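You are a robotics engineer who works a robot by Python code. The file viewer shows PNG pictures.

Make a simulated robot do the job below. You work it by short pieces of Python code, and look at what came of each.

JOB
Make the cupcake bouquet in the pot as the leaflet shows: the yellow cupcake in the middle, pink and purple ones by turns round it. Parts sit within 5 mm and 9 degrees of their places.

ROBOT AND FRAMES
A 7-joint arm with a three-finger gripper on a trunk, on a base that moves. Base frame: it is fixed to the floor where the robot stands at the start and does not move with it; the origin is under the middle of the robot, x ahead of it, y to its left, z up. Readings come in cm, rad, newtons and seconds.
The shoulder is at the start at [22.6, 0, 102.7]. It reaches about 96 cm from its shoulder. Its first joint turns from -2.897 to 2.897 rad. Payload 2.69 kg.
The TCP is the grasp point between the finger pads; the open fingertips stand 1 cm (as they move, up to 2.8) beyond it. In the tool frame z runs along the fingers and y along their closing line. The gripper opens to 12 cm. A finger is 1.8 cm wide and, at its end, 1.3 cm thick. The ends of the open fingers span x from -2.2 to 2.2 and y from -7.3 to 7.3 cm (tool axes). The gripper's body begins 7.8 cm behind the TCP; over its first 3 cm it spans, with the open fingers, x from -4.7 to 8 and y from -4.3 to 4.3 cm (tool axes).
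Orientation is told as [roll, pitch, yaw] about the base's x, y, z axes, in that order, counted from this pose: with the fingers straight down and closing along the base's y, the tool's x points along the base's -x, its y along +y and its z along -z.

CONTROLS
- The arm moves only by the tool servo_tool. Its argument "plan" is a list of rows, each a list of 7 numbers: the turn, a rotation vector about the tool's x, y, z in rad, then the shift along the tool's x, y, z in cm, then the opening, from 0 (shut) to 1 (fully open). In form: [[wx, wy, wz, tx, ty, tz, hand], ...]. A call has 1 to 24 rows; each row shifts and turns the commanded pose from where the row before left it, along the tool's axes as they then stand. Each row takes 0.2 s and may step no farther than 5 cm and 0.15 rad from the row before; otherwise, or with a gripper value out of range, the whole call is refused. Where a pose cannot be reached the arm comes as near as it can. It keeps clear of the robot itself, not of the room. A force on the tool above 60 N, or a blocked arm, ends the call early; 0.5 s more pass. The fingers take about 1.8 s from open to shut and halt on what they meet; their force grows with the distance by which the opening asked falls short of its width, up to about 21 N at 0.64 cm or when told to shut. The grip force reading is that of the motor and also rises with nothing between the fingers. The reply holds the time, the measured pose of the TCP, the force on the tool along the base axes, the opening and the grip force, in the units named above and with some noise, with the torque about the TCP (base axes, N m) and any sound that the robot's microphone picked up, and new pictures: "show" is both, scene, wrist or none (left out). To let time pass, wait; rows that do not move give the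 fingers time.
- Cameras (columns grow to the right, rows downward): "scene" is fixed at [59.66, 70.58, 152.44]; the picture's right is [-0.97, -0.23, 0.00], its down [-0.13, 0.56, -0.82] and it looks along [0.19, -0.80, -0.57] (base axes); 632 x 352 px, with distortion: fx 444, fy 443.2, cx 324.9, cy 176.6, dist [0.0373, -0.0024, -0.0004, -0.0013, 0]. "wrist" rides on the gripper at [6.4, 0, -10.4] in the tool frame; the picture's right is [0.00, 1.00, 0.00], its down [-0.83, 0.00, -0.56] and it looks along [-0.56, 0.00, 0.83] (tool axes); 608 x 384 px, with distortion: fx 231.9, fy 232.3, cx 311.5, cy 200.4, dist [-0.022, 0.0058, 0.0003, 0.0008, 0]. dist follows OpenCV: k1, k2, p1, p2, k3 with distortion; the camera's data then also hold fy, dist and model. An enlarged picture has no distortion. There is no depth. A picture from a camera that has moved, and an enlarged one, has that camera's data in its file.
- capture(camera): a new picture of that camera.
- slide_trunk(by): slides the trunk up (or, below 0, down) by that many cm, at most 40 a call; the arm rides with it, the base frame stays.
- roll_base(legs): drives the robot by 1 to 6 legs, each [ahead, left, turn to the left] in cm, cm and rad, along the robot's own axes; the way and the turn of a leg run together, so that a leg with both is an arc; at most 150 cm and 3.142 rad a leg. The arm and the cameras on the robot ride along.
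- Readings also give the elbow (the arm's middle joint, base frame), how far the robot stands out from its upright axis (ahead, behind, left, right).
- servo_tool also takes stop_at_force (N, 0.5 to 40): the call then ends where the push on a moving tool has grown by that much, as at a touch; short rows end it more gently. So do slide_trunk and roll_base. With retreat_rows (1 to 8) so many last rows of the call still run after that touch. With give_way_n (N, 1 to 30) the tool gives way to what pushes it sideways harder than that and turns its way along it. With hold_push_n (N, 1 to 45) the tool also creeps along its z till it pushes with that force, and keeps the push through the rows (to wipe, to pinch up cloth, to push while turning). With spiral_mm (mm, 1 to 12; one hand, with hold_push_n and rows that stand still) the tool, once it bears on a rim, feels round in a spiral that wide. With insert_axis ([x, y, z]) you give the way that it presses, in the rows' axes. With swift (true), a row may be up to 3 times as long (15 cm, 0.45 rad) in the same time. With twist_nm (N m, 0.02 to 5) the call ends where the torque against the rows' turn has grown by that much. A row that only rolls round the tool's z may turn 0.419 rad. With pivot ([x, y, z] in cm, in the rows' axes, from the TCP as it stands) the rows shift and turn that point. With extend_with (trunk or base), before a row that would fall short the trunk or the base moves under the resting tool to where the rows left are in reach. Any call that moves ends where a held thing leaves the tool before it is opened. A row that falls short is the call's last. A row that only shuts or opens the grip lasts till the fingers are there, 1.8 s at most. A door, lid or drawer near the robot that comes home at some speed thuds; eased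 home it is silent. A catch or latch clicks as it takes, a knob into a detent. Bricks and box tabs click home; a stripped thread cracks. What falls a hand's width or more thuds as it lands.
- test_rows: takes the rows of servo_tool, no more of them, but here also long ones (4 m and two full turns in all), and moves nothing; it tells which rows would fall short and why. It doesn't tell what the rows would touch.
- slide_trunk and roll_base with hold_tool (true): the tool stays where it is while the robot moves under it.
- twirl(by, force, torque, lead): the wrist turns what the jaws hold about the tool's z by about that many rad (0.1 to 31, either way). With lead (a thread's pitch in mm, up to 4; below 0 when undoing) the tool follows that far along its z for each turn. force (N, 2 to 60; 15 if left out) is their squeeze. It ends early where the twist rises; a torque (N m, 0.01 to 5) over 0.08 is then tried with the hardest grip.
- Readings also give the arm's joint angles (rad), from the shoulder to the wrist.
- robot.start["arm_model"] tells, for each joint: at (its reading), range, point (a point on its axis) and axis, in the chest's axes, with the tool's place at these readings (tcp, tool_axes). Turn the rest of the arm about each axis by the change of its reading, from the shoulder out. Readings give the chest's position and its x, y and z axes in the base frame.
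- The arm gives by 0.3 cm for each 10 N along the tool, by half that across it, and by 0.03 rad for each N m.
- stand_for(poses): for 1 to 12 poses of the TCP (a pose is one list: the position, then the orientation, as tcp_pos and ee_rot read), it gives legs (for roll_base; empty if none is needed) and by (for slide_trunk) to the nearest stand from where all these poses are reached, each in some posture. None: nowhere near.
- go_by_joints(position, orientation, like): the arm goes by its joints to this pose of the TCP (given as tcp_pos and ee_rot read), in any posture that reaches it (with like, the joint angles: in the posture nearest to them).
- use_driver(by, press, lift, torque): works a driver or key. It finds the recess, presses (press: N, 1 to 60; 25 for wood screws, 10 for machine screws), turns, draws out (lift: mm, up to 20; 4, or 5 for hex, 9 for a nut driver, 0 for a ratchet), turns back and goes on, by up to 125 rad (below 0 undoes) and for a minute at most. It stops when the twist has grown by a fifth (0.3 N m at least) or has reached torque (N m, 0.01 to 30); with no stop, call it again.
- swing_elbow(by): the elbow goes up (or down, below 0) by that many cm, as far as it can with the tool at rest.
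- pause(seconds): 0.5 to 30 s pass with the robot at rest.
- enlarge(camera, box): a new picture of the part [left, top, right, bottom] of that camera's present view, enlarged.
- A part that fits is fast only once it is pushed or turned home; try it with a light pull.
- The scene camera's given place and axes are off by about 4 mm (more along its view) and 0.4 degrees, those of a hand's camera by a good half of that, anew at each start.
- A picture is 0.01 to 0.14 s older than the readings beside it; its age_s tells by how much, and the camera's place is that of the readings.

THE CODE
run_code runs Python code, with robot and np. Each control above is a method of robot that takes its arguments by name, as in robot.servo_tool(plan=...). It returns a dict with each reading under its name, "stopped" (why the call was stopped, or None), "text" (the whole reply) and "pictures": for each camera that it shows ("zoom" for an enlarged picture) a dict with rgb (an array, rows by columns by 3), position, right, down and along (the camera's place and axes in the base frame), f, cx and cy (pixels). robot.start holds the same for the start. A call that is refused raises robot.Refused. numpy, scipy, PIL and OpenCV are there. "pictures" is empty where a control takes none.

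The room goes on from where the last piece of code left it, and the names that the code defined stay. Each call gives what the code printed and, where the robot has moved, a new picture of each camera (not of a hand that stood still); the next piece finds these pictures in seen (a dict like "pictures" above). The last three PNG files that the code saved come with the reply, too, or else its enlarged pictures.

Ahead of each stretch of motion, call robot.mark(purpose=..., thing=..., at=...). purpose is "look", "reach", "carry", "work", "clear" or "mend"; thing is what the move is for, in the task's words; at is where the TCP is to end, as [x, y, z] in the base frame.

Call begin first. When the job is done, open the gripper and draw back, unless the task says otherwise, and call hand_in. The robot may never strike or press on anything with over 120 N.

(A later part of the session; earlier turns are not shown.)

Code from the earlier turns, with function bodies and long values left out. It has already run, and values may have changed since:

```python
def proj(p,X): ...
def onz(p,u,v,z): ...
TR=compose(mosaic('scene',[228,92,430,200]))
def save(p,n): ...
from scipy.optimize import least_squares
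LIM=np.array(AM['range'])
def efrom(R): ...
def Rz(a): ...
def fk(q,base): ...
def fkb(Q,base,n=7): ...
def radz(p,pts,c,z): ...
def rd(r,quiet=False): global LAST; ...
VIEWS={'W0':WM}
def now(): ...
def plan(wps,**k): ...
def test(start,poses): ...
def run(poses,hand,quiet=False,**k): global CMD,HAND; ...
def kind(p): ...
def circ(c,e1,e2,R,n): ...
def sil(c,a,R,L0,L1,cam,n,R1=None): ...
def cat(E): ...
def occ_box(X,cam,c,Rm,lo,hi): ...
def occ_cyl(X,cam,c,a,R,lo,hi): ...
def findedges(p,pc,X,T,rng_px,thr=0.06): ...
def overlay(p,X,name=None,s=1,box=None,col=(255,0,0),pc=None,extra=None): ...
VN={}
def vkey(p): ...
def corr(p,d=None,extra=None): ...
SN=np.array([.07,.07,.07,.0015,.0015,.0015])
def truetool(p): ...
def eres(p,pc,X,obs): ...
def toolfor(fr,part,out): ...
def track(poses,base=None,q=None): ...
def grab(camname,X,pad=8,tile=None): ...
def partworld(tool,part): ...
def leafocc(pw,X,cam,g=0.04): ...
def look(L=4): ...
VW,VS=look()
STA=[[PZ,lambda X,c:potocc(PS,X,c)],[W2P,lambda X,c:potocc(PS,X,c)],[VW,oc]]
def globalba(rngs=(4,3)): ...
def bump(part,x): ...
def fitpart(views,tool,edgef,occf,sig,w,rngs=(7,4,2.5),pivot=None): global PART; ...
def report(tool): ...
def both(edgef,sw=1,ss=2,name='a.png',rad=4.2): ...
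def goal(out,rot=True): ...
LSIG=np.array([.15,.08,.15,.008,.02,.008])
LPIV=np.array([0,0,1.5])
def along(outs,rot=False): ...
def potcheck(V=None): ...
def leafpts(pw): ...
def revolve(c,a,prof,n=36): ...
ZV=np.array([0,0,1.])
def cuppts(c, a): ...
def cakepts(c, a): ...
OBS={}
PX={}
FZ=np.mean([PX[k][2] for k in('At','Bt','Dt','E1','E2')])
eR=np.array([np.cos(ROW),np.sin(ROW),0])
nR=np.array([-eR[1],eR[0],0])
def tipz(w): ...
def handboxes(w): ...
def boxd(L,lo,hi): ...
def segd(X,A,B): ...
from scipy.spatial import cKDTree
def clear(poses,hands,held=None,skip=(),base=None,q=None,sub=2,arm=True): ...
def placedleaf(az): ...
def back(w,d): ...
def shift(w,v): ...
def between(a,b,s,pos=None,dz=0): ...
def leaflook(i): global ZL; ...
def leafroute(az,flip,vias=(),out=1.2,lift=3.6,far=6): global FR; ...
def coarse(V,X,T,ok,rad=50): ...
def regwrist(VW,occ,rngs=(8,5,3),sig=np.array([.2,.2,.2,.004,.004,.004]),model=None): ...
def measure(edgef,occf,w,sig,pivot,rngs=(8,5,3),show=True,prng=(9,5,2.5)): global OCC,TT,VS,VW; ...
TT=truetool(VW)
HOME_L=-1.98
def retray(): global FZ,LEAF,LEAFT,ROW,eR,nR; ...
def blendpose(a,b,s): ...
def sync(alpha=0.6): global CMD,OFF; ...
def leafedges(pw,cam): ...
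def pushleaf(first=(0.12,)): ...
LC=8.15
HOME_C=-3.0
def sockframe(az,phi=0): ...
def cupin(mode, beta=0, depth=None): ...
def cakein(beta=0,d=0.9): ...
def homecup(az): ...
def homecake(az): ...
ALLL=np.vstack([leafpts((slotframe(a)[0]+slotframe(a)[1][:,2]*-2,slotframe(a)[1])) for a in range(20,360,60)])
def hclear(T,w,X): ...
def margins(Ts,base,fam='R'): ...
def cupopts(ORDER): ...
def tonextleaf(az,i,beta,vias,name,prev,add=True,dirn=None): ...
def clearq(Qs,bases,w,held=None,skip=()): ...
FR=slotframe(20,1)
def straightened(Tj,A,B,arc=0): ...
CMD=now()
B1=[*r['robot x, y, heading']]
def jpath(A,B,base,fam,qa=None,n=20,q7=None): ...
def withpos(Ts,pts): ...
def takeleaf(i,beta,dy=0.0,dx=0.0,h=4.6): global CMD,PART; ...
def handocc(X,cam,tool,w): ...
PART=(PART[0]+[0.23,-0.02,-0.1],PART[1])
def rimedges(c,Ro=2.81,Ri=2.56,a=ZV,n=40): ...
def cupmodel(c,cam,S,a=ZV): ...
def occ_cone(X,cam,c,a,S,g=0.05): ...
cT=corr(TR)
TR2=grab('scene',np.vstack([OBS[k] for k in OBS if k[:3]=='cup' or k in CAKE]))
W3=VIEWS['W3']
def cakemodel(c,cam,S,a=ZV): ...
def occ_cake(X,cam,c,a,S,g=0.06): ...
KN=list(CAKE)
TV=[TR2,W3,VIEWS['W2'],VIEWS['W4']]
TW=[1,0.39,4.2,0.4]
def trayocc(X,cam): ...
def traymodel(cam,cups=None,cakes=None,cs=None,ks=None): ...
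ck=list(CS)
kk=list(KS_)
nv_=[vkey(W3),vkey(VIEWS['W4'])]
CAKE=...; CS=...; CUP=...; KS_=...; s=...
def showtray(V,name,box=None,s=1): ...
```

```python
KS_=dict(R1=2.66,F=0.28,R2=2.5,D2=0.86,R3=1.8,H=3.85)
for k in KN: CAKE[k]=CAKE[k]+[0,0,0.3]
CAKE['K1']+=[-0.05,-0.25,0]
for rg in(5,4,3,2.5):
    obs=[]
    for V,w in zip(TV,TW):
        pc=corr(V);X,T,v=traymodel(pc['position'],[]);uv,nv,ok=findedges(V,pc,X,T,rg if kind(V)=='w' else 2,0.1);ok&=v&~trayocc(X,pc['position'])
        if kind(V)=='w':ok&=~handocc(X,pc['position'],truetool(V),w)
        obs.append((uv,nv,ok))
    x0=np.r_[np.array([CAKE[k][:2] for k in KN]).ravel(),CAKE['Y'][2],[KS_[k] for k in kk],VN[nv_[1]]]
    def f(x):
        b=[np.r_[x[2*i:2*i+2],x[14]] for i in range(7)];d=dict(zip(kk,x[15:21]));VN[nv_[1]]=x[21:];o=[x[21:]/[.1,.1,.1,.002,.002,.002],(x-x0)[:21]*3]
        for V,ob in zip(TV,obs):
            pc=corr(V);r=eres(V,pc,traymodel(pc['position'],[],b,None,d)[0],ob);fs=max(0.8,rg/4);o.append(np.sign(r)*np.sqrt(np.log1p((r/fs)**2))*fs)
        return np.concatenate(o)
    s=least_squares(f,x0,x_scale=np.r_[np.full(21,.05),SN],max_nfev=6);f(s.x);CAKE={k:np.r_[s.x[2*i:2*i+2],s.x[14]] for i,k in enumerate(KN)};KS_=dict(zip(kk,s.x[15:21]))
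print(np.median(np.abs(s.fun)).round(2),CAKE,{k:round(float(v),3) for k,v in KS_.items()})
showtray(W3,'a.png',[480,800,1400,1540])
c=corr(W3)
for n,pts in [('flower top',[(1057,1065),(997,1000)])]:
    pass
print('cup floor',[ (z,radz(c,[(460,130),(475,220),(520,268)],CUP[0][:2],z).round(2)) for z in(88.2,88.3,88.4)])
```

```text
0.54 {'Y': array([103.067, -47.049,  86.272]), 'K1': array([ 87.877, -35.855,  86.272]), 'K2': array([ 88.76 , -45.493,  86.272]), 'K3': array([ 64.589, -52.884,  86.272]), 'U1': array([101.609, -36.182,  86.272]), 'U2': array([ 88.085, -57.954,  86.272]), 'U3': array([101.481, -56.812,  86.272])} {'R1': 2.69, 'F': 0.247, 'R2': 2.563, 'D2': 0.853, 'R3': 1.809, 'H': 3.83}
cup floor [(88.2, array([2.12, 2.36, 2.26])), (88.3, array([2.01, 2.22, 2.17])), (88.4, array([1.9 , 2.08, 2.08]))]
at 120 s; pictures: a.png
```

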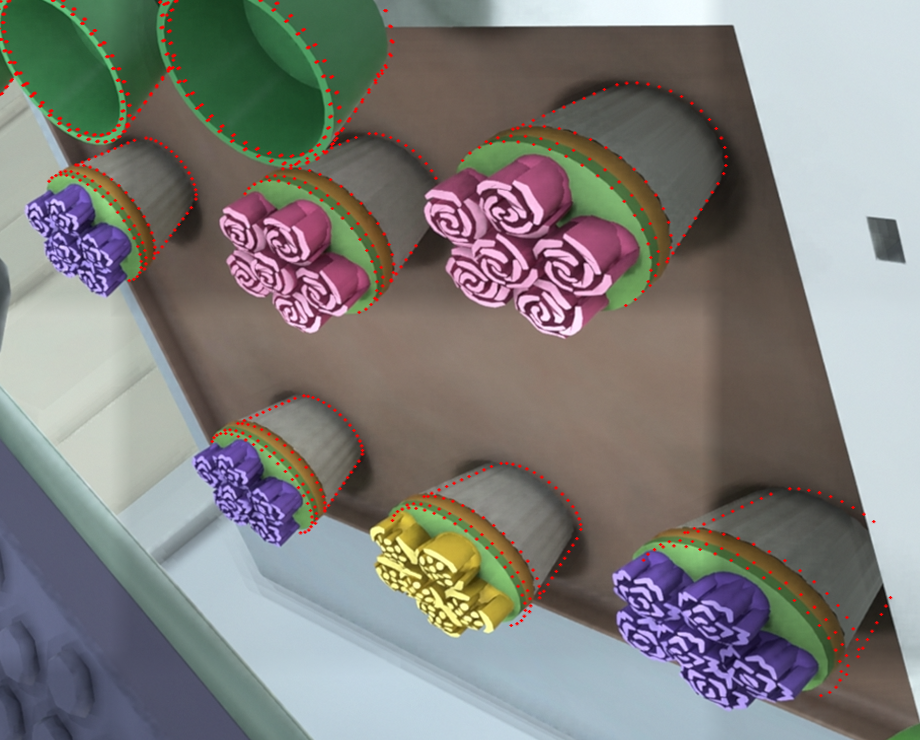

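```python
placedleaf(80);CH=1.63
for i,c in enumerate(CUP): OBS['cup%d'%i]=cuppts(c,ZV)
def cakepts(c,a): return revolve(c,a,[(1.45,0.01),(1.45,1.3),(1.4,2.6),(.7,2.7),(0,2.69),(-.5,2.66),(-.9,2.55),(-1.6,2.38),(-2.7,2.1),(-3.8,1.81)],48)
for k,c in CAKE.items(): OBS[k]=cakepts(c,ZV)
ALLC=np.vstack([homecup(a) for a in(None,50,110,170,230,290,350)])
def cakeframe(az,phi=0):
    c,R=sockframe(az,phi);return c+R[:,2]*(LC+HOME_C+CH),R
def cakeopts(order):
    C={}
    for i,az in enumerate(order):
        X=np.vstack([ALLL,ALLC]+[homecake(a) for a in order[:i]]);o=[]
        for beta in(-35,-25,-12,0,12,25,35):
            for phi in range(-180,180,15):
                T=toolfor(cakeframe(az,phi),cakein(beta),0);c=hclear(T,6.0,X)
                if c>0.1:o.append((beta,phi,c))
        C[az]=o
    return C
for order in([None,350,110,230,50,170,290],[None,50,170,290,350,110,230]):
    KOPT=cakeopts(order)
    for fam,base in(('R',[20,-10,0]),('L',[18,-15,0])):
        print(fam,base)
        for az in order:
            o=KOPT[az];Ts=[toolfor(cakeframe(az,p),cakein(b),d) for d in(0,4.5) for b,p,c in o];m,Q=margins(Ts,base,fam);m=m.reshape(2,-1).min(0);m[np.abs(Q[:len(m),6])>2.85]=-1
            idx=[i for i in np.argsort(-m) if m[i]>0][:4];print(' ',az,' '.join('%d/%d c%.1f m%.2f q7 %.1f;'%(*o[i],m[i],Q[i,6]) for i in idx))
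```

```text
R [20, -10, 0]
  None -35/-165 c0.2 m0.46 q7 2.6; 25/0 c0.2 m0.38 q7 -0.2; 25/-15 c0.4 m0.37 q7 0.1; 35/30 c0.2 m0.37 q7 -0.8;
  350 35/-15 c0.2 m0.44 q7 0.1; 35/-30 c0.2 m0.44 q7 0.4; 35/0 c0.2 m0.40 q7 -0.2; 35/-45 c0.2 m0.38 q7 0.7;
  110 -35/45 c0.2 m0.20 q7 -2.6; 35/-135 c0.2 m0.20 q7 0.6; 35/-75 c0.2 m0.18 q7 -0.6; 25/-105 c0.2 m0.15 q7 -0.0;
  230 -35/15 c0.2 m0.42 q7 1.5; -35/0 c0.2 m0.40 q7 1.7; 25/-150 c0.1 m0.39 q7 -1.7; -25/30 c0.4 m0.39 q7 1.4;
  50 35/-60 c0.2 m0.24 q7 -0.0; -35/135 c0.2 m0.21 q7 2.8; 35/-45 c0.2 m0.21 q7 -0.3; 35/-30 c0.2 m0.14 q7 -0.6;
  170 -35/60 c0.2 m0.34 q7 2.2; -25/60 c0.2 m0.27 q7 2.3; 25/-120 c0.2 m0.27 q7 -0.8; 35/-135 c0.2 m0.25 q7 -0.7;
  290 35/75 c0.2 m0.57 q7 -0.7; -35/-105 c0.2 m0.57 q7 2.5; 25/75 c0.3 m0.52 q7 -0.6; -25/-105 c0.3 m0.52 q7 2.5;
L [18, -15, 0]
  None 35/-135 c0.2 m0.45 q7 0.6; 35/-90 c0.2 m0.38 q7 -0.4; 25/-120 c0.2 m0.37 q7 0.2; 25/-105 c0.2 m0.37 q7 -0.1;
  350 35/-75 c0.2 m0.20 q7 -0.5; -35/60 c0.2 m0.18 q7 -2.8; 35/-60 c0.2 m0.15 q7 -0.8; 25/-90 c0.1 m0.12 q7 -0.2;
  110 -35/-45 c0.2 m0.57 q7 -2.7; 35/165 c0.2 m0.54 q7 -0.3; 25/165 c0.4 m0.54 q7 -0.2; 25/150 c0.2 m0.52 q7 0.1;
  230 35/-45 c0.2 m0.41 q7 1.1; -35/135 c0.2 m0.41 q7 -2.0; 25/-45 c0.4 m0.35 q7 1.0; -25/135 c0.4 m0.35 q7 -2.1;
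  50 -35/45 c0.2 m0.34 q7 2.8; 35/-135 c0.2 m0.34 q7 -0.3; -35/60 c0.2 m0.31 q7 2.5; 25/-135 c0.2 m0.22 q7 -0.3;
  170 35/30 c0.2 m0.53 q7 1.3; 25/30 c0.4 m0.51 q7 1.2; 35/45 c0.2 m0.47 q7 1.0; -12/-165 c0.4 m0.47 q7 -1.8;
  290 35/-60 c0.2 m0.28 q7 0.1; 35/-45 c0.2 m0.27 q7 -0.2; 35/-30 c0.2 m0.24 q7 -0.5; 35/-15 c0.2 m0.19 q7 -0.8;
R [20, -10, 0]
  None -35/-165 c0.2 m0.46 q7 2.6; 25/0 c0.2 m0.38 q7 -0.2; 25/-15 c0.4 m0.37 q7 0.1; 35/30 c0.2 m0.37 q7 -0.8;
  50 35/-75 c0.2 m0.25 q7 0.3; 35/-60 c0.2 m0.24 q7 -0.0; -35/135 c0.2 m0.21 q7 2.8; 35/-45 c0.2 m0.21 q7 -0.3;
  170 -35/60 c0.2 m0.34 q7 2.2; -35/75 c0.2 m0.27 q7 2.0; -25/60 c0.4 m0.27 q7 2.3; 25/-120 c0.4 m0.27 q7 -0.8;
  290 35/75 c0.2 m0.57 q7 -0.7; -35/-105 c0.2 m0.57 q7 2.5; 25/75 c0.4 m0.52 q7 -0.6; -25/-105 c0.4 m0.52 q7 2.5;
  350 35/-15 c0.2 m0.44 q7 0.1; 35/-30 c0.2 m0.44 q7 0.4; 35/0 c0.2 m0.40 q7 -0.2; 35/-45 c0.2 m0.38 q7 0.7;
  110 -35/45 c0.2 m0.20 q7 -2.6; 35/-135 c0.2 m0.20 q7 0.6; -35/30 c0.2 m0.15 q7 -2.3; 25/-120 c0.2 m0.14 q7 0.3;
  230 -35/15 c0.2 m0.42 q7 1.5; -35/0 c0.2 m0.40 q7 1.7; 25/-150 c0.1 m0.39 q7 -1.7; -25/30 c0.4 m0.39 q7 1.4;
L [18, -15, 0]
  None 35/-135 c0.2 m0.45 q7 0.6; 35/-90 c0.2 m0.38 q7 -0.4; 25/-120 c0.2 m0.37 q7 0.2; 25/-105 c0.2 m0.37 q7 -0.1;
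  50 -35/45 c0.2 m0.34 q7 2.8; 35/-135 c0.2 m0.34 q7 -0.3; -35/60 c0.2 m0.31 q7 2.5; -35/75 c0.2 m0.25 q7 2.3;
  170 35/30 c0.2 m0.53 q7 1.3; -25/-150 c0.1 m0.51 q7 -1.9; 25/30 c0.4 m0.51 q7 1.2; 35/45 c0.2 m0.47 q7 1.0;
  290 35/-60 c0.2 m0.28 q7 0.1; 35/-45 c0.2 m0.27 q7 -0.2; 35/-75 c0.2 m0.26 q7 0.4; 35/-30 c0.2 m0.24 q7 -0.5;
  350 -35/60 c0.2 m0.18 q7 -2.8; 35/-60 c0.2 m0.15 q7 -0.8; -35/45 c0.2 m0.11 q7 -2.5; 35/-135 c0.2 m0.11 q7 0.7;
  110 -35/-45 c0.2 m0.57 q7 -2.7; 35/165 c0.2 m0.54 q7 -0.3; 25/165 c0.4 m0.54 q7 -0.2; 25/-180 c0.4 m0.51 q7 -0.5;
  230 35/-45 c0.2 m0.41 q7 1.1; -35/135 c0.2 m0.41 q7 -2.0; 25/-45 c0.3 m0.35 q7 1.0; -25/135 c0.2 m0.35 q7 -2.1;
at 120 s; pictures: none, as the robot has not moved
```

```python
FULL=np.vstack([ALLL,ALLC]+[homecake(a) for a in(None,50,110,170,230,290,350)])
def armclear(q,base,X):
    t,R,Pj,A=fk(q,base);return float(np.min([segd(X,Pj[1],Pj[3])-7,segd(X,Pj[3],Pj[5])-7,segd(X,Pj[5],Pj[6])-7]))
def cuppick(i,part,yaw): return toolfor((CUP[i]-ZV*LC,Rz(np.radians(yaw))),part,0)
def cakepick(k,part,yaw): return toolfor((CAKE[k],Rz(np.radians(yaw))),part,0)
yaws=list(range(-180,180,20))
for fam,base in(('L',[18,-15,0]),('R',[20,-10,0]),('R',[21,-13,0])):
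    print(fam,base)
    for nm,part,w in(('B',cupin('B'),2.0),('A',cupin('A',-28),6.8)):
        for i in(0,2,3,6):
            Ts=[cuppick(i,part,y) for y in yaws];m,Q=margins(Ts,base,fam)
            ac=np.array([armclear(q,base,FULL) for q in Q]);ok=[j for j in np.argsort(-np.minimum(m,ac/15)) if m[j]>0 and abs(Q[j,6])<2.9][:3]
            print('  cup',nm,i,' '.join('yaw%d m%.2f arm%.0f q7 %.1f;'%(yaws[j],m[j],ac[j],Q[j,6]) for j in ok))
    for b in(-25,):
        for k in KN:
            Ts=[cakepick(k,cakein(b),y) for y in yaws];m,Q=margins(Ts,base,fam)
            ac=np.array([armclear(q,base,FULL) for q in Q]);ok=[j for j in np.argsort(-np.minimum(m,ac/15)) if m[j]>0 and abs(Q[j,6])<2.9][:3]
            print('  cake',k,b,' '.join('yaw%d m%.2f arm%.0f q7 %.1f;'%(yaws[j],m[j],ac[j],Q[j,6]) for j in ok))
```

```text
L [18, -15, 0]
  cup B 0 yaw-40 m0.29 arm5 q7 -2.6; yaw-60 m0.26 arm7 q7 -2.3; yaw-80 m0.24 arm9 q7 -2.1;
  cup B 2 yaw-160 m0.31 arm5 q7 -0.5; yaw0 m0.30 arm4 q7 -2.8; yaw-140 m0.27 arm8 q7 -0.8;
  cup B 3 yaw-40 m0.29 arm9 q7 -2.7; yaw-60 m0.26 arm11 q7 -2.4; yaw-160 m0.26 arm13 q7 -1.0;
  cup B 6 yaw140 m0.42 arm6 q7 0.5; yaw160 m0.37 arm8 q7 0.1; yaw40 m0.44 arm5 q7 2.6;
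  cup A 0 yaw-120 m0.26 arm5 q7 -1.2; yaw-140 m0.21 arm8 q7 -0.9; yaw-160 m0.17 arm10 q7 -0.6;
  cup A 2 yaw100 m0.30 arm5 q7 1.2; yaw120 m0.24 arm8 q7 0.9; yaw-100 m0.22 arm6 q7 -1.0;
  cup A 3 yaw-120 m0.28 arm8 q7 -1.2; yaw-100 m0.35 arm4 q7 -1.6; yaw-140 m0.22 arm11 q7 -0.9;
  cup A 6 yaw60 m0.42 arm6 q7 1.8; yaw80 m0.34 arm10 q7 1.4; yaw-80 m0.32 arm9 q7 -1.5;
  cake Y -25 yaw-20 m0.47 arm7 q7 -1.9; yaw100 m0.43 arm8 q7 1.8; yaw120 m0.40 arm12 q7 1.5;
  cake K1 -25 yaw120 m0.33 arm5 q7 1.1; yaw140 m0.28 arm7 q7 0.8; yaw160 m0.24 arm10 q7 0.5;
  cake K2 -25 yaw100 m0.38 arm6 q7 1.4; yaw120 m0.33 arm9 q7 1.1; yaw140 m0.28 arm12 q7 0.8;
  cake K3 -25 yaw-100 m0.39 arm9 q7 -1.5; yaw-80 m0.47 arm5 q7 -1.9; yaw80 m0.33 arm14 q7 1.0;
  cake U1 -25 yaw140 m0.34 arm8 q7 1.2; yaw120 m0.39 arm5 q7 1.4; yaw160 m0.29 arm11 q7 0.9;
  cake U2 -25 yaw-40 m0.51 arm8 q7 -2.0; yaw60 m0.47 arm7 q7 2.0; yaw80 m0.42 arm11 q7 1.7;
  cake U3 -25 yaw0 m0.57 arm9 q7 -2.5; yaw60 m0.50 arm9 q7 2.4; yaw40 m0.54 arm7 q7 2.9;
R [20, -10, 0]
  cup B 0 yaw-100 m0.39 arm20 q7 0.2; yaw-120 m0.37 arm20 q7 0.6; yaw-80 m0.34 arm20 q7 -0.1;
  cup B 2 yaw-160 m0.51 arm20 q7 1.5; yaw-140 m0.50 arm20 q7 1.0; yaw-120 m0.45 arm20 q7 0.6;
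  cup B 3 yaw-140 m0.45 arm20 q7 0.7; yaw-120 m0.40 arm20 q7 0.3; yaw-160 m0.39 arm20 q7 1.1;
  cup B 6 yaw-180 m0.50 arm20 q7 1.4; yaw-160 m0.49 arm20 q7 1.0; yaw160 m0.48 arm20 q7 1.9;
  cup A 0 yaw160 m0.43 arm20 q7 1.9; yaw-180 m0.36 arm20 q7 1.6; yaw140 m0.33 arm20 q7 2.3;
  cup A 2 yaw140 m0.56 arm20 q7 2.4; yaw120 m0.54 arm20 q7 2.8; yaw160 m0.46 arm20 q7 2.0;
  cup A 3 yaw140 m0.46 arm20 q7 2.1; yaw120 m0.44 arm20 q7 2.4; yaw160 m0.38 arm20 q7 1.7;
  cup A 6 yaw100 m0.60 arm20 q7 2.8; yaw120 m0.56 arm20 q7 2.3; yaw60 m0.53 arm20 q7 -2.6;
  cake Y -25 yaw120 m0.58 arm20 q7 2.4; yaw100 m0.58 arm20 q7 2.9; yaw60 m0.51 arm20 q7 -2.5;
  cake K1 -25 yaw120 m0.62 arm20 q7 2.9; yaw140 m0.59 arm20 q7 2.4; yaw160 m0.51 arm20 q7 2.0;
  cake K2 -25 yaw120 m0.61 arm20 q7 2.6; yaw80 m0.57 arm20 q7 -2.8; yaw140 m0.55 arm20 q7 2.2;
  cake K3 -25 yaw100 m0.59 arm20 q7 2.6; yaw120 m0.55 arm20 q7 2.2; yaw140 m0.46 arm20 q7 1.8;
  cake U1 -25 yaw120 m0.59 arm20 q7 2.8; yaw140 m0.57 arm20 q7 2.3; yaw80 m0.53 arm20 q7 -2.6;
  cake U2 -25 yaw100 m0.59 arm20 q7 2.7; yaw120 m0.56 arm20 q7 2.2; yaw60 m0.54 arm20 q7 -2.7;
  cake U3 -25 yaw100 m0.57 arm20 q7 2.6; yaw60 m0.53 arm20 q7 -2.7; yaw40 m0.49 arm20 q7 -2.3;
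R [21, -13, 0]
  cup B 0 yaw-80 m0.36 arm21 q7 -0.0; yaw-100 m0.35 arm21 q7 0.3; yaw-60 m0.31 arm21 q7 -0.3;
  cup B 2 yaw-140 m0.51 arm21 q7 1.1; yaw-120 m0.47 arm21 q7 0.7; yaw-160 m0.42 arm21 q7 1.5;
  cup B 3 yaw-120 m0.41 arm21 q7 0.4; yaw-140 m0.39 arm21 q7 0.8; yaw-100 m0.36 arm21 q7 0.1;
  cup B 6 yaw-180 m0.50 arm21 q7 1.5; yaw-160 m0.50 arm21 q7 1.1; yaw160 m0.48 arm21 q7 1.9;
  cup A 0 yaw-180 m0.38 arm21 q7 1.7; yaw160 m0.34 arm21 q7 2.0; yaw-160 m0.31 arm21 q7 1.4;
  cup A 2 yaw140 m0.58 arm21 q7 2.5; yaw160 m0.48 arm21 q7 2.1; yaw120 m0.44 arm21 q7 2.9;
  cup A 3 yaw140 m0.46 arm21 q7 2.1; yaw160 m0.39 arm21 q7 1.8; yaw120 m0.34 arm21 q7 2.5;
  cup A 6 yaw100 m0.60 arm21 q7 2.8; yaw120 m0.57 arm21 q7 2.4; yaw60 m0.50 arm21 q7 -2.5;
  cake Y -25 yaw120 m0.59 arm21 q7 2.5; yaw80 m0.55 arm21 q7 -2.8; yaw140 m0.52 arm21 q7 2.1;
  cake K1 -25 yaw140 m0.61 arm21 q7 2.5; yaw160 m0.53 arm21 q7 2.1; yaw100 m0.48 arm21 q7 -2.9;
  cake K2 -25 yaw120 m0.61 arm21 q7 2.7; yaw140 m0.57 arm21 q7 2.2; yaw80 m0.56 arm21 q7 -2.7;
  cake K3 -25 yaw120 m0.56 arm21 q7 2.3; yaw100 m0.52 arm21 q7 2.7; yaw140 m0.47 arm21 q7 1.9;
  cake U1 -25 yaw140 m0.60 arm21 q7 2.4; yaw120 m0.59 arm21 q7 2.9; yaw80 m0.53 arm21 q7 -2.5;
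  cake U2 -25 yaw100 m0.60 arm21 q7 2.8; yaw120 m0.57 arm21 q7 2.3; yaw60 m0.54 arm21 q7 -2.6;
  cake U3 -25 yaw100 m0.58 arm21 q7 2.7; yaw120 m0.56 arm21 q7 2.2; yaw60 m0.52 arm21 q7 -2.6;
at 120 s; pictures: none, as the robot has not moved
```

```python
from scipy.optimize import minimize
XO=np.vstack([v[::3] if len(v)>400 else v for v in OBS.values()]);TO=cKDTree(XO)
HS=np.array([[0,0,1,3.2],[0,0,-4,4.5],[0,0,-10,6],[6.5,0,-11.5,4],[-2,0,-13,5.5]])
def qclear(Q,base):
    t,R,P,A=fkb(Q,base);pts=[];rad=[]
    for a,b,r_,n in((1,3,7,6),(3,5,7,6),(5,6,7,2)):
        for s in np.linspace(0,1,n):pts.append(P[:,a]+(P[:,b]-P[:,a])*s);rad.append(r_)
    for h in HS:pts.append(t+R@h[:3]);rad.append(h[3])
    pts=np.stack(pts,1);d=TO.query(pts.reshape(-1,3))[0].reshape(len(Q),-1)-np.array(rad)
    return d.min(1),t
sync();o1=shift(CMD,FR[1][:,2]*8.5+[0,0,0.3]);qS=track(plan([CMD,o1]))[-1,:7];print(qS,o1[0])
BC=[20,-10,0];dC=np.array([BC[0]-B1[0],BC[1]-B1[1],0])
PRE0=back(cuppick(2,cupin('B'),-150),9);E=shift(PRE0,-dC+[0,0,5]);m,Q=margins([E],B1,'R');qE=Q[0];print(m,qE,E[0])
def segcost(qa,qb,n=16):
    Q=np.linspace(qa,qb,n);d,t=qclear(Q,B1);L=np.linalg.norm(np.diff(t,axis=0),axis=1).sum()
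    dev=segd(t,t[0],t[-1]+1e-6).max();sink=min(t[0,2],t[-1,2])-t[:,2].min()
    return L+12*np.abs(qb-qa).max()+3*(np.maximum(4.5-d,0)**2).sum()+2*max(dev-14,0)**2+5*max(sink-1.5,0)**2,d.min(),dev,sink,L
res=[]
for s0 in([-0.6,1.5,0,1.5,0,1.7,2],[0.3,1.5,0,1.5,0,1.7,2],[-0.9,1.2,0,1.8,0,1.7,2],[-0.2,1.7,0,1.0,0,1.7,2]):
    s=minimize(lambda q:segcost(qS,q)[0]+segcost(q,qE)[0],s0,method='Powell',bounds=list(zip(LIM[:,0]+.15,LIM[:,1]-.15)),options=dict(maxfev=1200,xtol=.02,ftol=1e-3))
    res.append(s);t,R,Pj,A=fk(s.x,B1);print(round(s.fun),s.x.round(2),np.round(segcost(qS,s.x),1),np.round(segcost(s.x,qE),1),t.round(0),Pj[3].round(0))
print('direct',np.round(segcost(qS,qE),1))
```

```text
[-1.454  1.276  0.851  1.636  0.927  1.844  2.697] [ 81.588  26.959 103.216]
[0.332] [ 1.835  1.829 -1.096  1.827 -1.063  1.675  1.194] [ 75.007 -23.398 105.291]
2568 [-1.07 -0.09 -0.46  0.87  0.92  1.85  2.09] [157.3   1.1  14.3   0.   67.6] [2410.6   -5.4   35.4    0.   115.7] [59. 34. 52.] [41.  7. 67.]
168 [-0.37  1.8   0.06  0.55 -0.06  1.85  1.95] [71.3  2.7  4.9  0.  48.1] [96.7  4.4  7.4  0.  70.2] [ 82.  21. 149.] [ 74.  18. 114.]
173 [-0.34  1.86  0.5   0.3  -0.41  1.85  2.01] [73.8  2.7  3.6  0.  47.6] [98.9  5.3 12.   0.  72.8] [ 90.  17. 148.] [ 75.  16. 116.]
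2934 [-0.23 -0.35 -0.64  0.95  1.32  1.71  1.79] [1056.    -4.8   18.1    0.    84.5] [1878.3   -5.5   27.7    0.   111.9] [60. 11. 39.] [32.  6. 68.]
direct [1847.6   -3.3   37.8    0.   125.4]
at 120 s; pictures: none, as the robot has not moved
```

```python
bd=list(zip(LIM[:,0]+.3,LIM[:,1]-.3))
s=minimize(lambda q:segcost(qS,q)[0]+segcost(q,qE)[0]+40*abs(q[2]),[-0.3,1.8,0,0.6,0,1.6,1.95],method='Powell',bounds=bd,options=dict(maxfev=2000,xtol=.01,ftol=1e-4))
qM=s.x;print(s.fun,qM.round(2))
for qa,qb in((qS,qM),(qM,qE)):
    Q=np.linspace(qa,qb,21);d,t=qclear(Q,B1);print(d.round(1)[::2]);P=clearq(Q,[B1]*21,2.6);print(P[::4].round(0).tolist(),[fk(q,B1)[2][3].round(0).tolist() for q in Q[::4]])
TM=fk(qM,B1)[:2];print(TM[0],TM[1][:,2],efrom(TM[1]))
```

```text
2624.28873564411 [-0.37 -0.27  1.2   0.58  0.23  1.69  1.93]
[ 2.7  0.8  0.1 -6.  -3.3  2.5  6.7  9.1 11.1 14.  17. ]
  clear {'hand': {('table'): (-3.66, 7), ('leaflet'): (0.63, 7), ('pot'): (0.92, 7), ('L@80'): (1.9, 1)}, 'part': {}, 'arm': {}}
  arm {'table': (-6.6, 6), 'leaflet': (1.0, 7), 'pot': (8.3, 9), 'L@80': (9.5, 4)}
  dev from line 21.9 sink 0.0
[[82.0, 27.0, 103.0], [87.0, 20.0, 94.0], [90.0, 9.0, 82.0], [86.0, -5.0, 69.0], [73.0, -20.0, 57.0], [50.0, -30.0, 49.0]] [[49.0, 41.0, 95.0], [55.0, 35.0, 84.0], [57.0, 25.0, 75.0], [54.0, 14.0, 70.0], [47.0, 5.0, 67.0], [36.0, 0.0, 68.0]]
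[17.  13.3  8.8 -0.7 -4.5 -5.2 -3.1  2.4  8.4 14.1 14.2]
  clear {'hand': {('foam'): (-3.79, 8), ('table'): (-2.81, 8), ('K1'): (-0.31, 8), ('cup2'): (1.09, 9)}, 'part': {}, 'arm': {}}
  arm {'table': (-7.1, 10), 'K1': (-6.6, 9), 'foam': (-6.2, 10), 'cup2': (-4.3, 10)}
  dev from line 20.1 sink 0.0
[[50.0, -30.0, 49.0], [77.0, -24.0, 64.0], [87.0, -25.0, 96.0], [83.0, -19.0, 118.0], [82.0, -13.0, 118.0], [75.0, -23.0, 105.0]] [[36.0, 0.0, 68.0], [50.0, 3.0, 68.0], [61.0, -5.0, 74.0], [61.0, -19.0, 86.0], [50.0, -29.0, 100.0], [36.0, -27.0, 114.0]]
[ 50.192 -30.199  48.943] [ 0.488 -0.647  0.586] [ 2.206  0.152 -2.383]
at 120 s; pictures: none, as the robot has not moved
```

```python
def cst(q): return segcost(qS,q)[0]+segcost(q,qE)[0]+300*np.maximum(0,0.3-np.minimum(q-LIM[:,0],LIM[:,1]-q)).sum()
s=minimize(cst,[-0.37,1.8,0.06,0.55,-0.06,1.65,1.95],method='Nelder-Mead',options=dict(maxfev=1500))
qM=s.x;print(s.fun,qM.round(2))
for qa,qb in((qS,qM),(qM,qE)):
    Q=np.linspace(qa,qb,21);d,t=qclear(Q,B1);print(d.round(1)[::2]);P=clearq(Q,[B1]*21,2.6);print(P[::4].round(0).tolist(),[fk(q,B1)[2][3].round(0).tolist() for q in Q[::4]])
TM=fk(qM,B1)[:2];print(TM[0],TM[1][:,2],efrom(TM[1]))
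```

```text
174.09075925560572 [-0.36  1.81  0.03  0.52 -0.07  1.71  2.7 ]
[ 2.7  7.1 12.7 10.6  8.7  7.   5.6  4.5  4.2  4.9  6.2]
  clear {'hand': {('L@80'): (3.91, 0)}, 'part': {}, 'arm': {}}
  arm {'L@140': (3.4, 16), 'L@80': (7.4, 16), 'L@200': (7.4, 20), 'pot': (11.3, 18)}
  dev from line 5.2 sink 0.0
[[82.0, 27.0, 103.0], [85.0, 23.0, 115.0], [85.0, 20.0, 127.0], [84.0, 18.0, 138.0], [83.0, 20.0, 147.0], [84.0, 22.0, 152.0]] [[49.0, 41.0, 95.0], [57.0, 39.0, 99.0], [63.0, 36.0, 103.0], [69.0, 31.0, 107.0], [72.0, 25.0, 111.0], [74.0, 18.0, 115.0]]
[ 6.2  5.6  4.5  5.   7.1  9.9 12.2 14.8 16.1 13.8 14.2]
  clear {'hand': {}, 'part': {}, 'arm': {}}
  arm {'L@200': (4.0, 4), 'L@140': (5.3, 0), 'L@260': (7.9, 6), 'L@80': (9.7, 0)}
  dev from line 7.4 sink 0.0
[[84.0, 22.0, 152.0], [79.0, 17.0, 151.0], [80.0, 15.0, 144.0], [85.0, 7.0, 133.0], [85.0, -8.0, 119.0], [75.0, -23.0, 105.0]] [[74.0, 18.0, 115.0], [76.0, 4.0, 115.0], [72.0, -10.0, 115.0], [63.0, -20.0, 114.0], [51.0, -27.0, 114.0], [36.0, -27.0, 114.0]]
[ 84.102  21.962 151.53 ] [-0.744 -0.223  0.629] [-2.674 -0.788 -0.328]
at 120 s; pictures: none, as the robot has not moved
```

```python
robot.mark(purpose='clear',thing='sixth leaf',at=list(map(float,o1[0])))
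P0=plan([CMD,o1],vmax=3.5);run([CMD]+P0,0.2)
qS=np.array(LAST['joint angles']);qM=np.array([-0.42,1.89,0.03,0.58,-0.07,1.6,2.2])
for qa,qb in((qS,qM),(qM,qE)): P=clearq(np.linspace(qa,qb,21),[B1]*21,2.6)
TM=fk(qM,B1)[:2];print(TM[0])
```

```text
stop: None | t 121.4 tcp [81.67, 26.92, 103.12] rot [-0.934, -0.19, 0.081] F [-0.1, 0.0, -0.2] M [0.01, -0.01, 0.02] w 2.39 gf 0.0
   q [-1.415, 1.229, 0.796, 1.644, 0.969, 1.883, 2.669] elbow [50.28, 40.68, 93.29] base [19.79, 6.73, -0.01] chest [32.33, 6.89, 103.02]
    ["joints allow a turn about the tool's z of: [0.349, -3.84]"]
   at [ 81.681  26.872 103.163] miss [ 0.093 -0.087 -0.053] rot miss mrad [-1.  0. -4.] 
  clear {'hand': {('L@80'): (3.45, 0)}, 'part': {}, 'arm': {}}
  arm {'L@140': (5.0, 14), 'L@200': (9.2, 20), 'L@80': (9.8, 15), 'table': (12.2, 4)}
  dev from line 7.1 sink 0.0
  clear {'hand': {}, 'part': {}, 'arm': {}}
  arm {'L@200': (5.2, 5), 'L@140': (7.3, 0), 'L@260': (9.6, 7), 'pot': (12.3, 4)}
  dev from line 10.8 sink 0.0
[ 78.278  22.626 157.512]
at 121 s; pictures: scene, wrist
```

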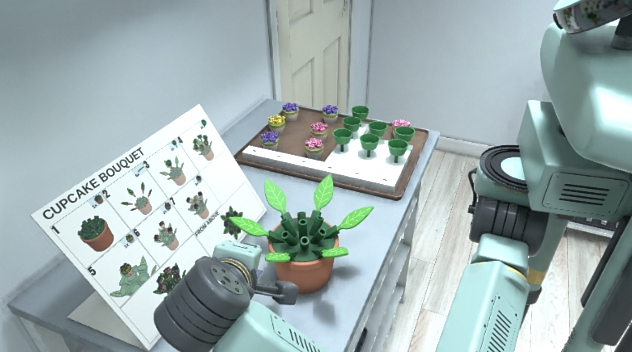

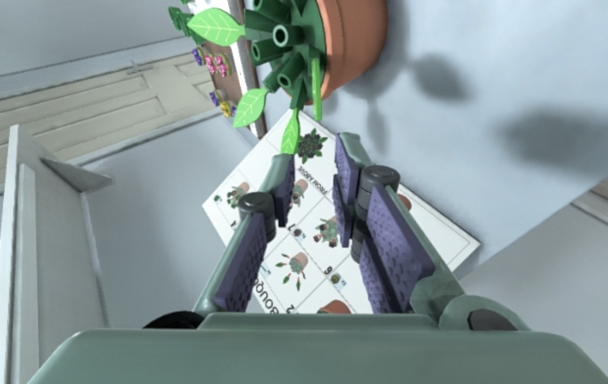

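```python
def trayX(skip): return np.vstack([v for k,v in OBS.items() if (k[:3]=='cup' or k in CAKE) and k!=skip])
PB=cupin('B')
for i in(0,3):
    ys=list(range(-200,-100,15));Ts=[cuppick(i,PB,y) for y in ys];m,Q=margins(Ts,BC);print(i,[(y,round(mm,2),round(q[6],1),round(hclear(T,2.0,trayX('cup%d'%i)),1)) for y,mm,q,T in zip(ys,m.tolist(),Q.tolist(),Ts)])
PK=cuppick(3,PB,-160);PRE0=back(PK,7);E=shift(PRE0,-dC+[0,0,6]);m,Q=margins([E],B1,'R');qE=Q[0];print(m,qE,E[0])
P=clearq(np.linspace(qM,qE,21),[B1]*21,2.4);print(P[::4].round(0).tolist())
robot.mark(purpose='reach',thing='middle cup (changing the elbow to the right side on the way)',at=list(map(float,PK[0])))
r=rd(robot.go_by_joints(position=list(map(float,TM[0])),orientation=list(map(float,efrom(TM[1]))),like=list(map(float,qM))))
```

```text
0 [(-200, 0.01, 2.2, 4.3), (-185, 0.06, 1.9, 3.7), (-170, 0.13, 1.5, 2.7), (-155, 0.2, 1.2, 1.6), (-140, 0.27, 0.9, 0.3), (-125, 0.35, 0.7, -0.3), (-110, 0.41, 0.4, -0.3)]
3 [(-200, 0.2, 1.9, 3.2), (-185, 0.26, 1.6, 4.2), (-170, 0.33, 1.3, 4.4), (-155, 0.41, 1.0, 4.5), (-140, 0.45, 0.7, 4.0), (-125, 0.42, 0.4, 3.2), (-110, 0.38, 0.2, 2.7)]
[0.319] [ 2.341  1.798 -1.038  1.998 -0.965  1.688  1.053] [ 58.086 -27.855 104.374]
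  clear {'hand': {}, 'part': {}, 'arm': {}}
  arm {'L@200': (5.2, 4), 'L@140': (7.3, 0), 'L@260': (9.6, 6), 'pot': (12.2, 3)}
  dev from line 12.3 sink 0.0
[[78.0, 23.0, 158.0], [74.0, 16.0, 155.0], [76.0, 11.0, 146.0], [80.0, 0.0, 133.0], [75.0, -16.0, 118.0], [58.0, -28.0, 104.0]]
stop: None | t 124.1 tcp [78.25, 22.74, 157.49] rot [-2.318, -0.507, -0.789] F [-0.3, -0.3, 0.7] M [0.01, 0.02, 0.02] w 2.39 gf 0.0
   q [-0.419, 1.866, 0.037, 0.625, -0.072, 1.585, 2.208] elbow [73.01, 19.82, 116.95] base [19.79, 6.73, -0.01] chest [32.48, 6.87, 103.11]
at 124 s; pictures: scene, wrist
```

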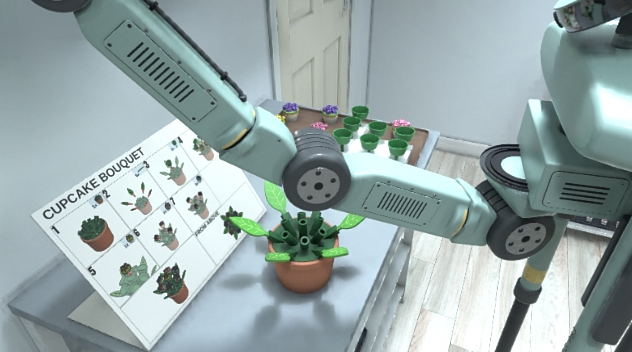

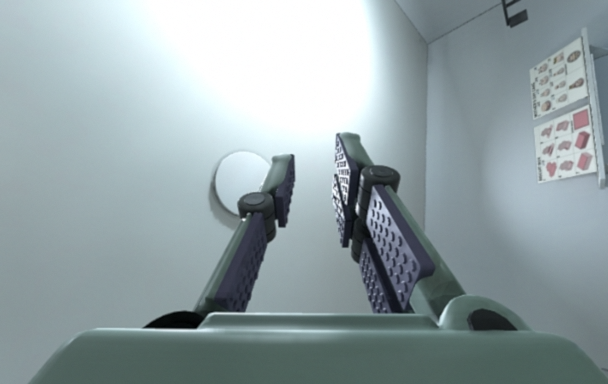

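```python
qM=np.array(LAST['joint angles'])
PK=cuppick(6,PB,-165);print(hclear(PK,2.0,trayX('cup6')),margins([PK],BC))
PRE0=back(PK,7);E=shift(PRE0,-dC+[0,0,3]);m,Q=margins([E],B1,'R');qE=Q[0];print(m,qE,E[0])
P=clearq(np.linspace(qM,qE,21),[B1]*21,2.4);print(P[::4].round(0).tolist())
clearq([qE]*10,np.linspace(B1,BC,10),2.4);None
```

```text
4.353293136617124 (array([0.495]), array([[ 1.894,  1.67 , -1.37 ,  1.667, -1.322,  1.502,  1.111]]))
[0.368] [ 1.892  1.796 -1.245  1.572 -1.192  1.635  1.081] [ 72.573 -37.7   101.374]
  clear {'hand': {}, 'part': {}, 'arm': {}}
  arm {'L@200': (4.7, 5), 'L@140': (6.7, 0), 'L@260': (8.7, 7), 'pot': (11.6, 3)}
  dev from line 17.9 sink 0.0
[[78.0, 22.0, 157.0], [77.0, 21.0, 154.0], [84.0, 17.0, 145.0], [92.0, 4.0, 131.0], [90.0, -18.0, 116.0], [73.0, -38.0, 101.0]]
  clear {'hand': {}, 'part': {}, 'arm': {}}
  arm {'L@200': (16.4, 2), 'cup4': (19.7, 2), 'cup1': (19.8, 0), 'cup3': (19.8, 2)}
  dev from line 0.0 sink 0.0
at 124 s; pictures: none, as the robot has not moved
```

```python
best=None
for dx,dy,dz in[(0,0,6),(0,6,8),(4,8,8),(-3,8,6),(0,12,8),(5,12,10),(-4,12,5)]:
    E_=shift(PRE0,-dC+[dx,dy,dz]);m,Q=margins([E_],B1,'R');c=segcost(qM,Q[0]);print(dx,dy,dz,m.round(2),np.round(c[1:],1))
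    if best is None and c[2]<14.5 and c[1]>4.5: best=(E_,Q[0])
E,qE=best;print(E[0],qE)
r=rd(robot.go_by_joints(position=list(map(float,E[0])),orientation=list(map(float,efrom(E[1]))),like=list(map(float,qE))))
qn=np.array(r['joint angles']);clearq([qn]*10,np.linspace(B1,BC,10),2.4);None
```

```text
0 0 6 [0.33] [ 5.4 17.1  0.  92.4]
0 6 8 [0.32] [ 5.6 13.6  0.  84.8]
4 8 8 [0.32] [ 5.5 13.3  0.  83.6]
-3 8 6 [0.35] [ 5.4 12.9  0.  84.7]
0 12 8 [0.33] [ 5.5 11.   0.  79.8]
5 12 10 [0.29] [ 5.6 11.5  0.  78.8]
-4 12 5 [0.37] [ 5.3 11.4  0.  82.4]
[ 72.573 -31.7   106.374] [ 1.904  1.849 -1.127  1.679 -1.119  1.691  1.233]
stop: None | t 129.2 tcp [72.46, -31.74, 106.27] rot [-0.287, -0.003, 1.831] F [0.4, -0.3, 0.4] M [0.0, 0.03, -0.04] w 2.39 gf 0.1
   q [1.909, 1.84, -1.131, 1.677, -1.127, 1.691, 1.229] elbow [33.8, -26.48, 114.21] base [19.79, 6.73, -0.01] chest [32.28, 6.92, 103.17]
  clear {'hand': {}, 'part': {}, 'arm': {}}
  arm {'L@200': (16.4, 2), 'table': (19.9, 9), 'L@140': (20.7, 0), 'cup0': (22.3, 9)}
  dev from line 0.0 sink 0.0
at 129 s; pictures: scene, wrist
```

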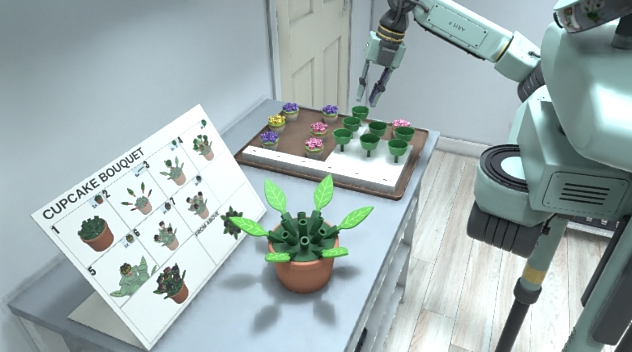

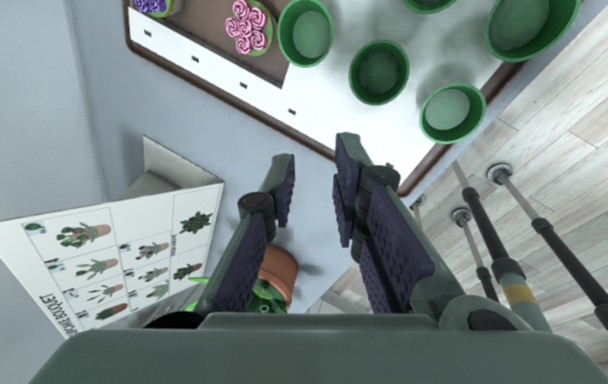

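```python
r=rd(robot.roll_base(legs=[[0.3,-16.7,0]]));BC=[*r['robot x, y, heading']]
CMD=now();sync(1.0)
PRE0=back(PK,5.5);P=plan([CMD,back(PK,8),PRE0],vmax=3.5);print(test(CMD,P+[PK]));clear(P,0.2)
r=run(P,0.18)
def traylook(c,name='a.png',rad=4.5):
    global ZL,CMD
    t=now();X=np.vstack([OBS[k] for k in OBS if (k[:3]=='cup' or k in CAKE) and np.linalg.norm(OBS[k].mean(0)-c)<12.5]);ZL=grab('wrist',X,pad=4)
    w=LAST['grip_width'];VN.pop(vkey(ZL),None);t=truetool(ZL);vis=traymodel(corr(ZL)['position'])[2]
    regwrist(ZL,lambda X,cam:trayocc(X,cam)|handocc(X,cam,t,w)|~vis,sig=np.array([.2,.2,.2,.003,.003,.003]),model=lambda cam:traymodel(cam)[:2])
    t=truetool(ZL);pc=corr(ZL);cc=proj(pc,c)[0];rp=rad*pc['f']/((c-pc['position'])@pc['along']);h,w_=ZL['rgb'].shape[:2]
    showtray(ZL,name,[max(0,cc[0]-rp),max(0,cc[1]-rp),min(w_,cc[0]+rp),min(h,cc[1]+rp)],min(1,380/rp))
    print('true',t[0],'cmd-true',CMD[0]-t[0],'centre in tool',t[1].T@(c-t[0]));CMD=t
traylook(CUP[6])
```

```text
stop: None | t 130.9 tcp [72.58, -48.48, 106.47] rot [-0.288, -0.004, 1.829] F [-0.3, -1.4, -1.0] M [0.01, -0.01, 0.02] w 2.39 gf 0.1
   q [1.908, 1.841, -1.131, 1.677, -1.126, 1.693, 1.23] elbow [33.98, -43.31, 114.46] base [20.03, -9.75, -0.011] chest [32.55, -9.89, 103.21]
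every row is in reach
  ik err 0.0 margin 0.31 q end [ 1.89  1.71 -1.28  1.63 -1.27  1.6   1.09] elbow zmin 109.0
  clear {'hand': {('cup6'): (3.98, 4)}, 'part': {}, 'arm': {}}
stop: None | t 132.4 tcp [73.18, -54.34, 96.91] rot [-0.284, 0.002, 1.832] F [-0.2, 0.7, 0.5] M [-0.01, 0.01, 0.0] w 2.15 gf 0.2
   q [1.897, 1.709, -1.283, 1.627, -1.278, 1.595, 1.094] elbow [34.21, -44.63, 109.22] base [20.03, -9.73, -0.011] chest [32.58, -9.78, 103.24]
    ["joints allow a turn about the tool's z of: [1.92, -4.014]"]
   at [ 73.318 -54.307  96.884] miss [ 0.103 -0.007 -0.051] rot miss mrad [-2.  3. -2.] 
wrist reg shift [-6  2] q 0.132 n 374 med 0.67 e [ 0.031 -0.033  0.019] [-0.5  2.4 -0.5]
true [ 73.275 -54.332  96.838] cmd-true [-0.06   0.032  0.098] centre in tool [-0.056 -2.511  7.334]
at 132 s; pictures: scene, wrist, a.png
```

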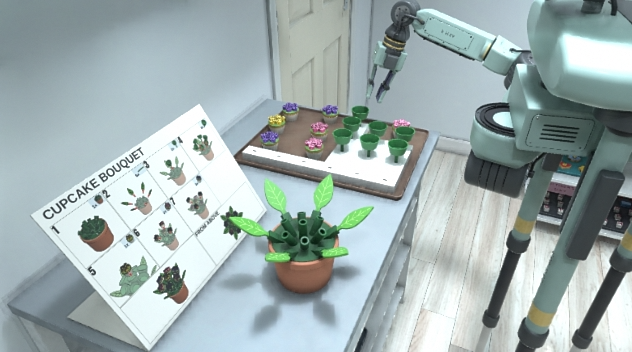

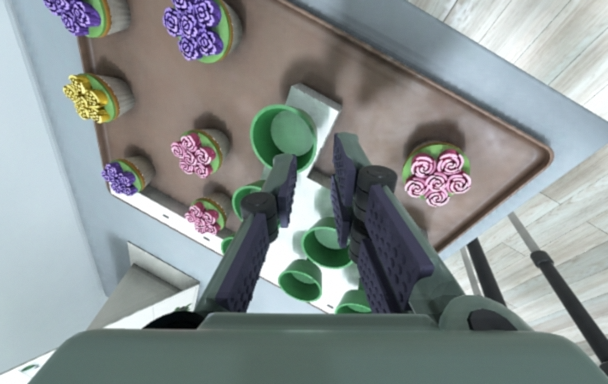

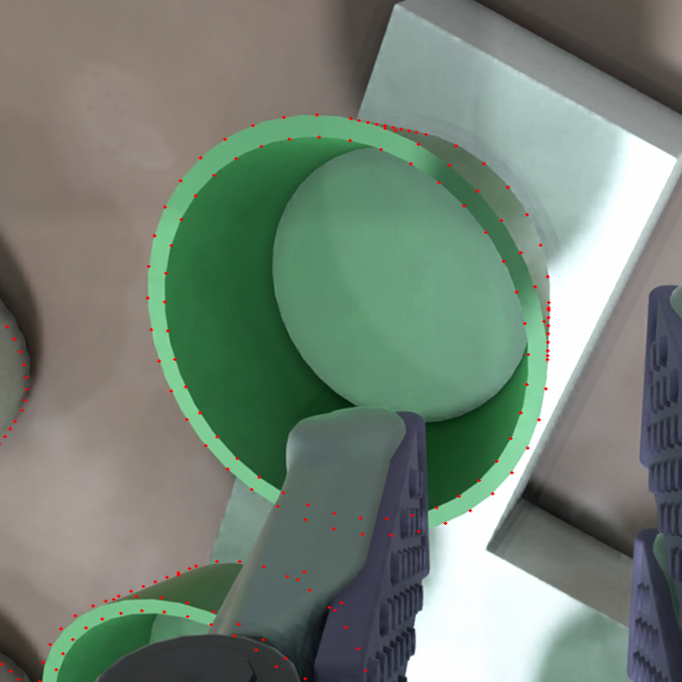

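```python
AL=np.radians(15.2);PB=cupin('B');PK=cuppick(6,PB,-165)
P=plan([CMD,PK],vmax=2);hs=list(np.linspace(HAND,0.13,len(P)))
r=run(P+[PK]*3,hs+[0,0,0])
PART=PB
def cupedges(pw,cam):
    a=pw[1][:,2];c=pw[0]+a*LC;e1=pw[1][:,0];e2=pw[1][:,1];S=CS
    E=[circ(c,e1,e2,S['Ro'],48),circ(c,e1,e2,S['Ri'],48),circ(c-a*S['H'],e1,e2,S['Rb'],30)]+sil(c,a,S['Ro']-0.03,0.1,S['H'],cam,8,S['Rb'])+sil(c,a,S['Rs'],S['H'],LC-0.45,cam,18)
    X,T=cat(E);return X,T,np.ones(len(X),bool)
def cupocc(pw,X,cam,g=0.05):
    a=pw[1][:,2];c=pw[0]+a*LC;return occ_cone(X,cam,c,a,CS,g)|occ_cyl(X,cam,c,a,CS['Rs']-g,-LC+0.1,-2)
def heldlook(name='a.png',edgef=None,occf=None,fit=True,sig=None,piv=None,rngs=(10,6,3)):
    global VW,VS,TT
    edgef=edgef or cupedges;occf=occf or cupocc
    t=now();pw=partworld(t,PART);X=edgef(pw,t[0])[0];VW=grab('wrist',X,6);VS=grab('scene',X,6);TT=truetool(VW)
    if fit: fitpart([VW],TT,edgef,occf,CSIG if sig is None else sig,LAST['grip_width'],rngs=rngs,pivot=CPIV if piv is None else piv)
    pw=partworld(TT,PART);ims=[]
    for V in(VW,VS):
        c=corr(V)['position'];X,T,v=edgef(pw,c);ok=v&~occf(pw,X,c)&~handocc(X,c,TT,LAST['grip_width']);uv=proj(corr(V),X);h,w=V['rgb'].shape[:2]
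        box=[max(0,uv[:,0].min()-50),max(0,uv[:,1].min()-50),min(w,uv[:,0].max()+50),min(h,uv[:,1].max()+50)];sc=640/max(box[2]-box[0],box[3]-box[1])
        im=overlay(V,X[ok],None,sc,box);o=np.zeros((644,644,3),np.uint8);o[:im.shape[0],:im.shape[1]]=im[:644,:644];ims.append(o)
    save(np.hstack(ims),name);print('part in tool',PART[0],PART[1][:,2])
CSIG=np.array([.15,.1,.15,.04,.03,.02]);CPIV=np.array([0,0,1.8])
heldlook()
```

```text
stop: None | t 134.7 tcp [74.69, -53.77, 91.84] rot [-0.271, 0.001, 1.831] F [0.0, 0.0, -0.2] M [-0.02, -0.03, 0.03] w 0.42 gf 18.9
   q [1.878, 1.656, -1.358, 1.667, -1.346, 1.529, 1.121] elbow [34.64, -44.94, 106.71] base [20.03, -9.73, -0.011] chest [32.59, -9.78, 103.23]
    ['mean force: [-0.13, -0.01, 0.25]', "joints allow a turn about the tool's z of: [1.92, -4.014]"]
   at [ 74.804 -53.789  91.958] miss [0.057 0.1   0.279] rot miss mrad [-1. -5. -3.] 
part fit n [77] med 0.32 dx [ 0.015 -0.013  0.1  ] mrad [ 3. 11. -1.]
part in tool [ 0.102 -0.41   9.871] [-0.011 -0.259 -0.966]
at 135 s; pictures: scene, wrist, a.png
```

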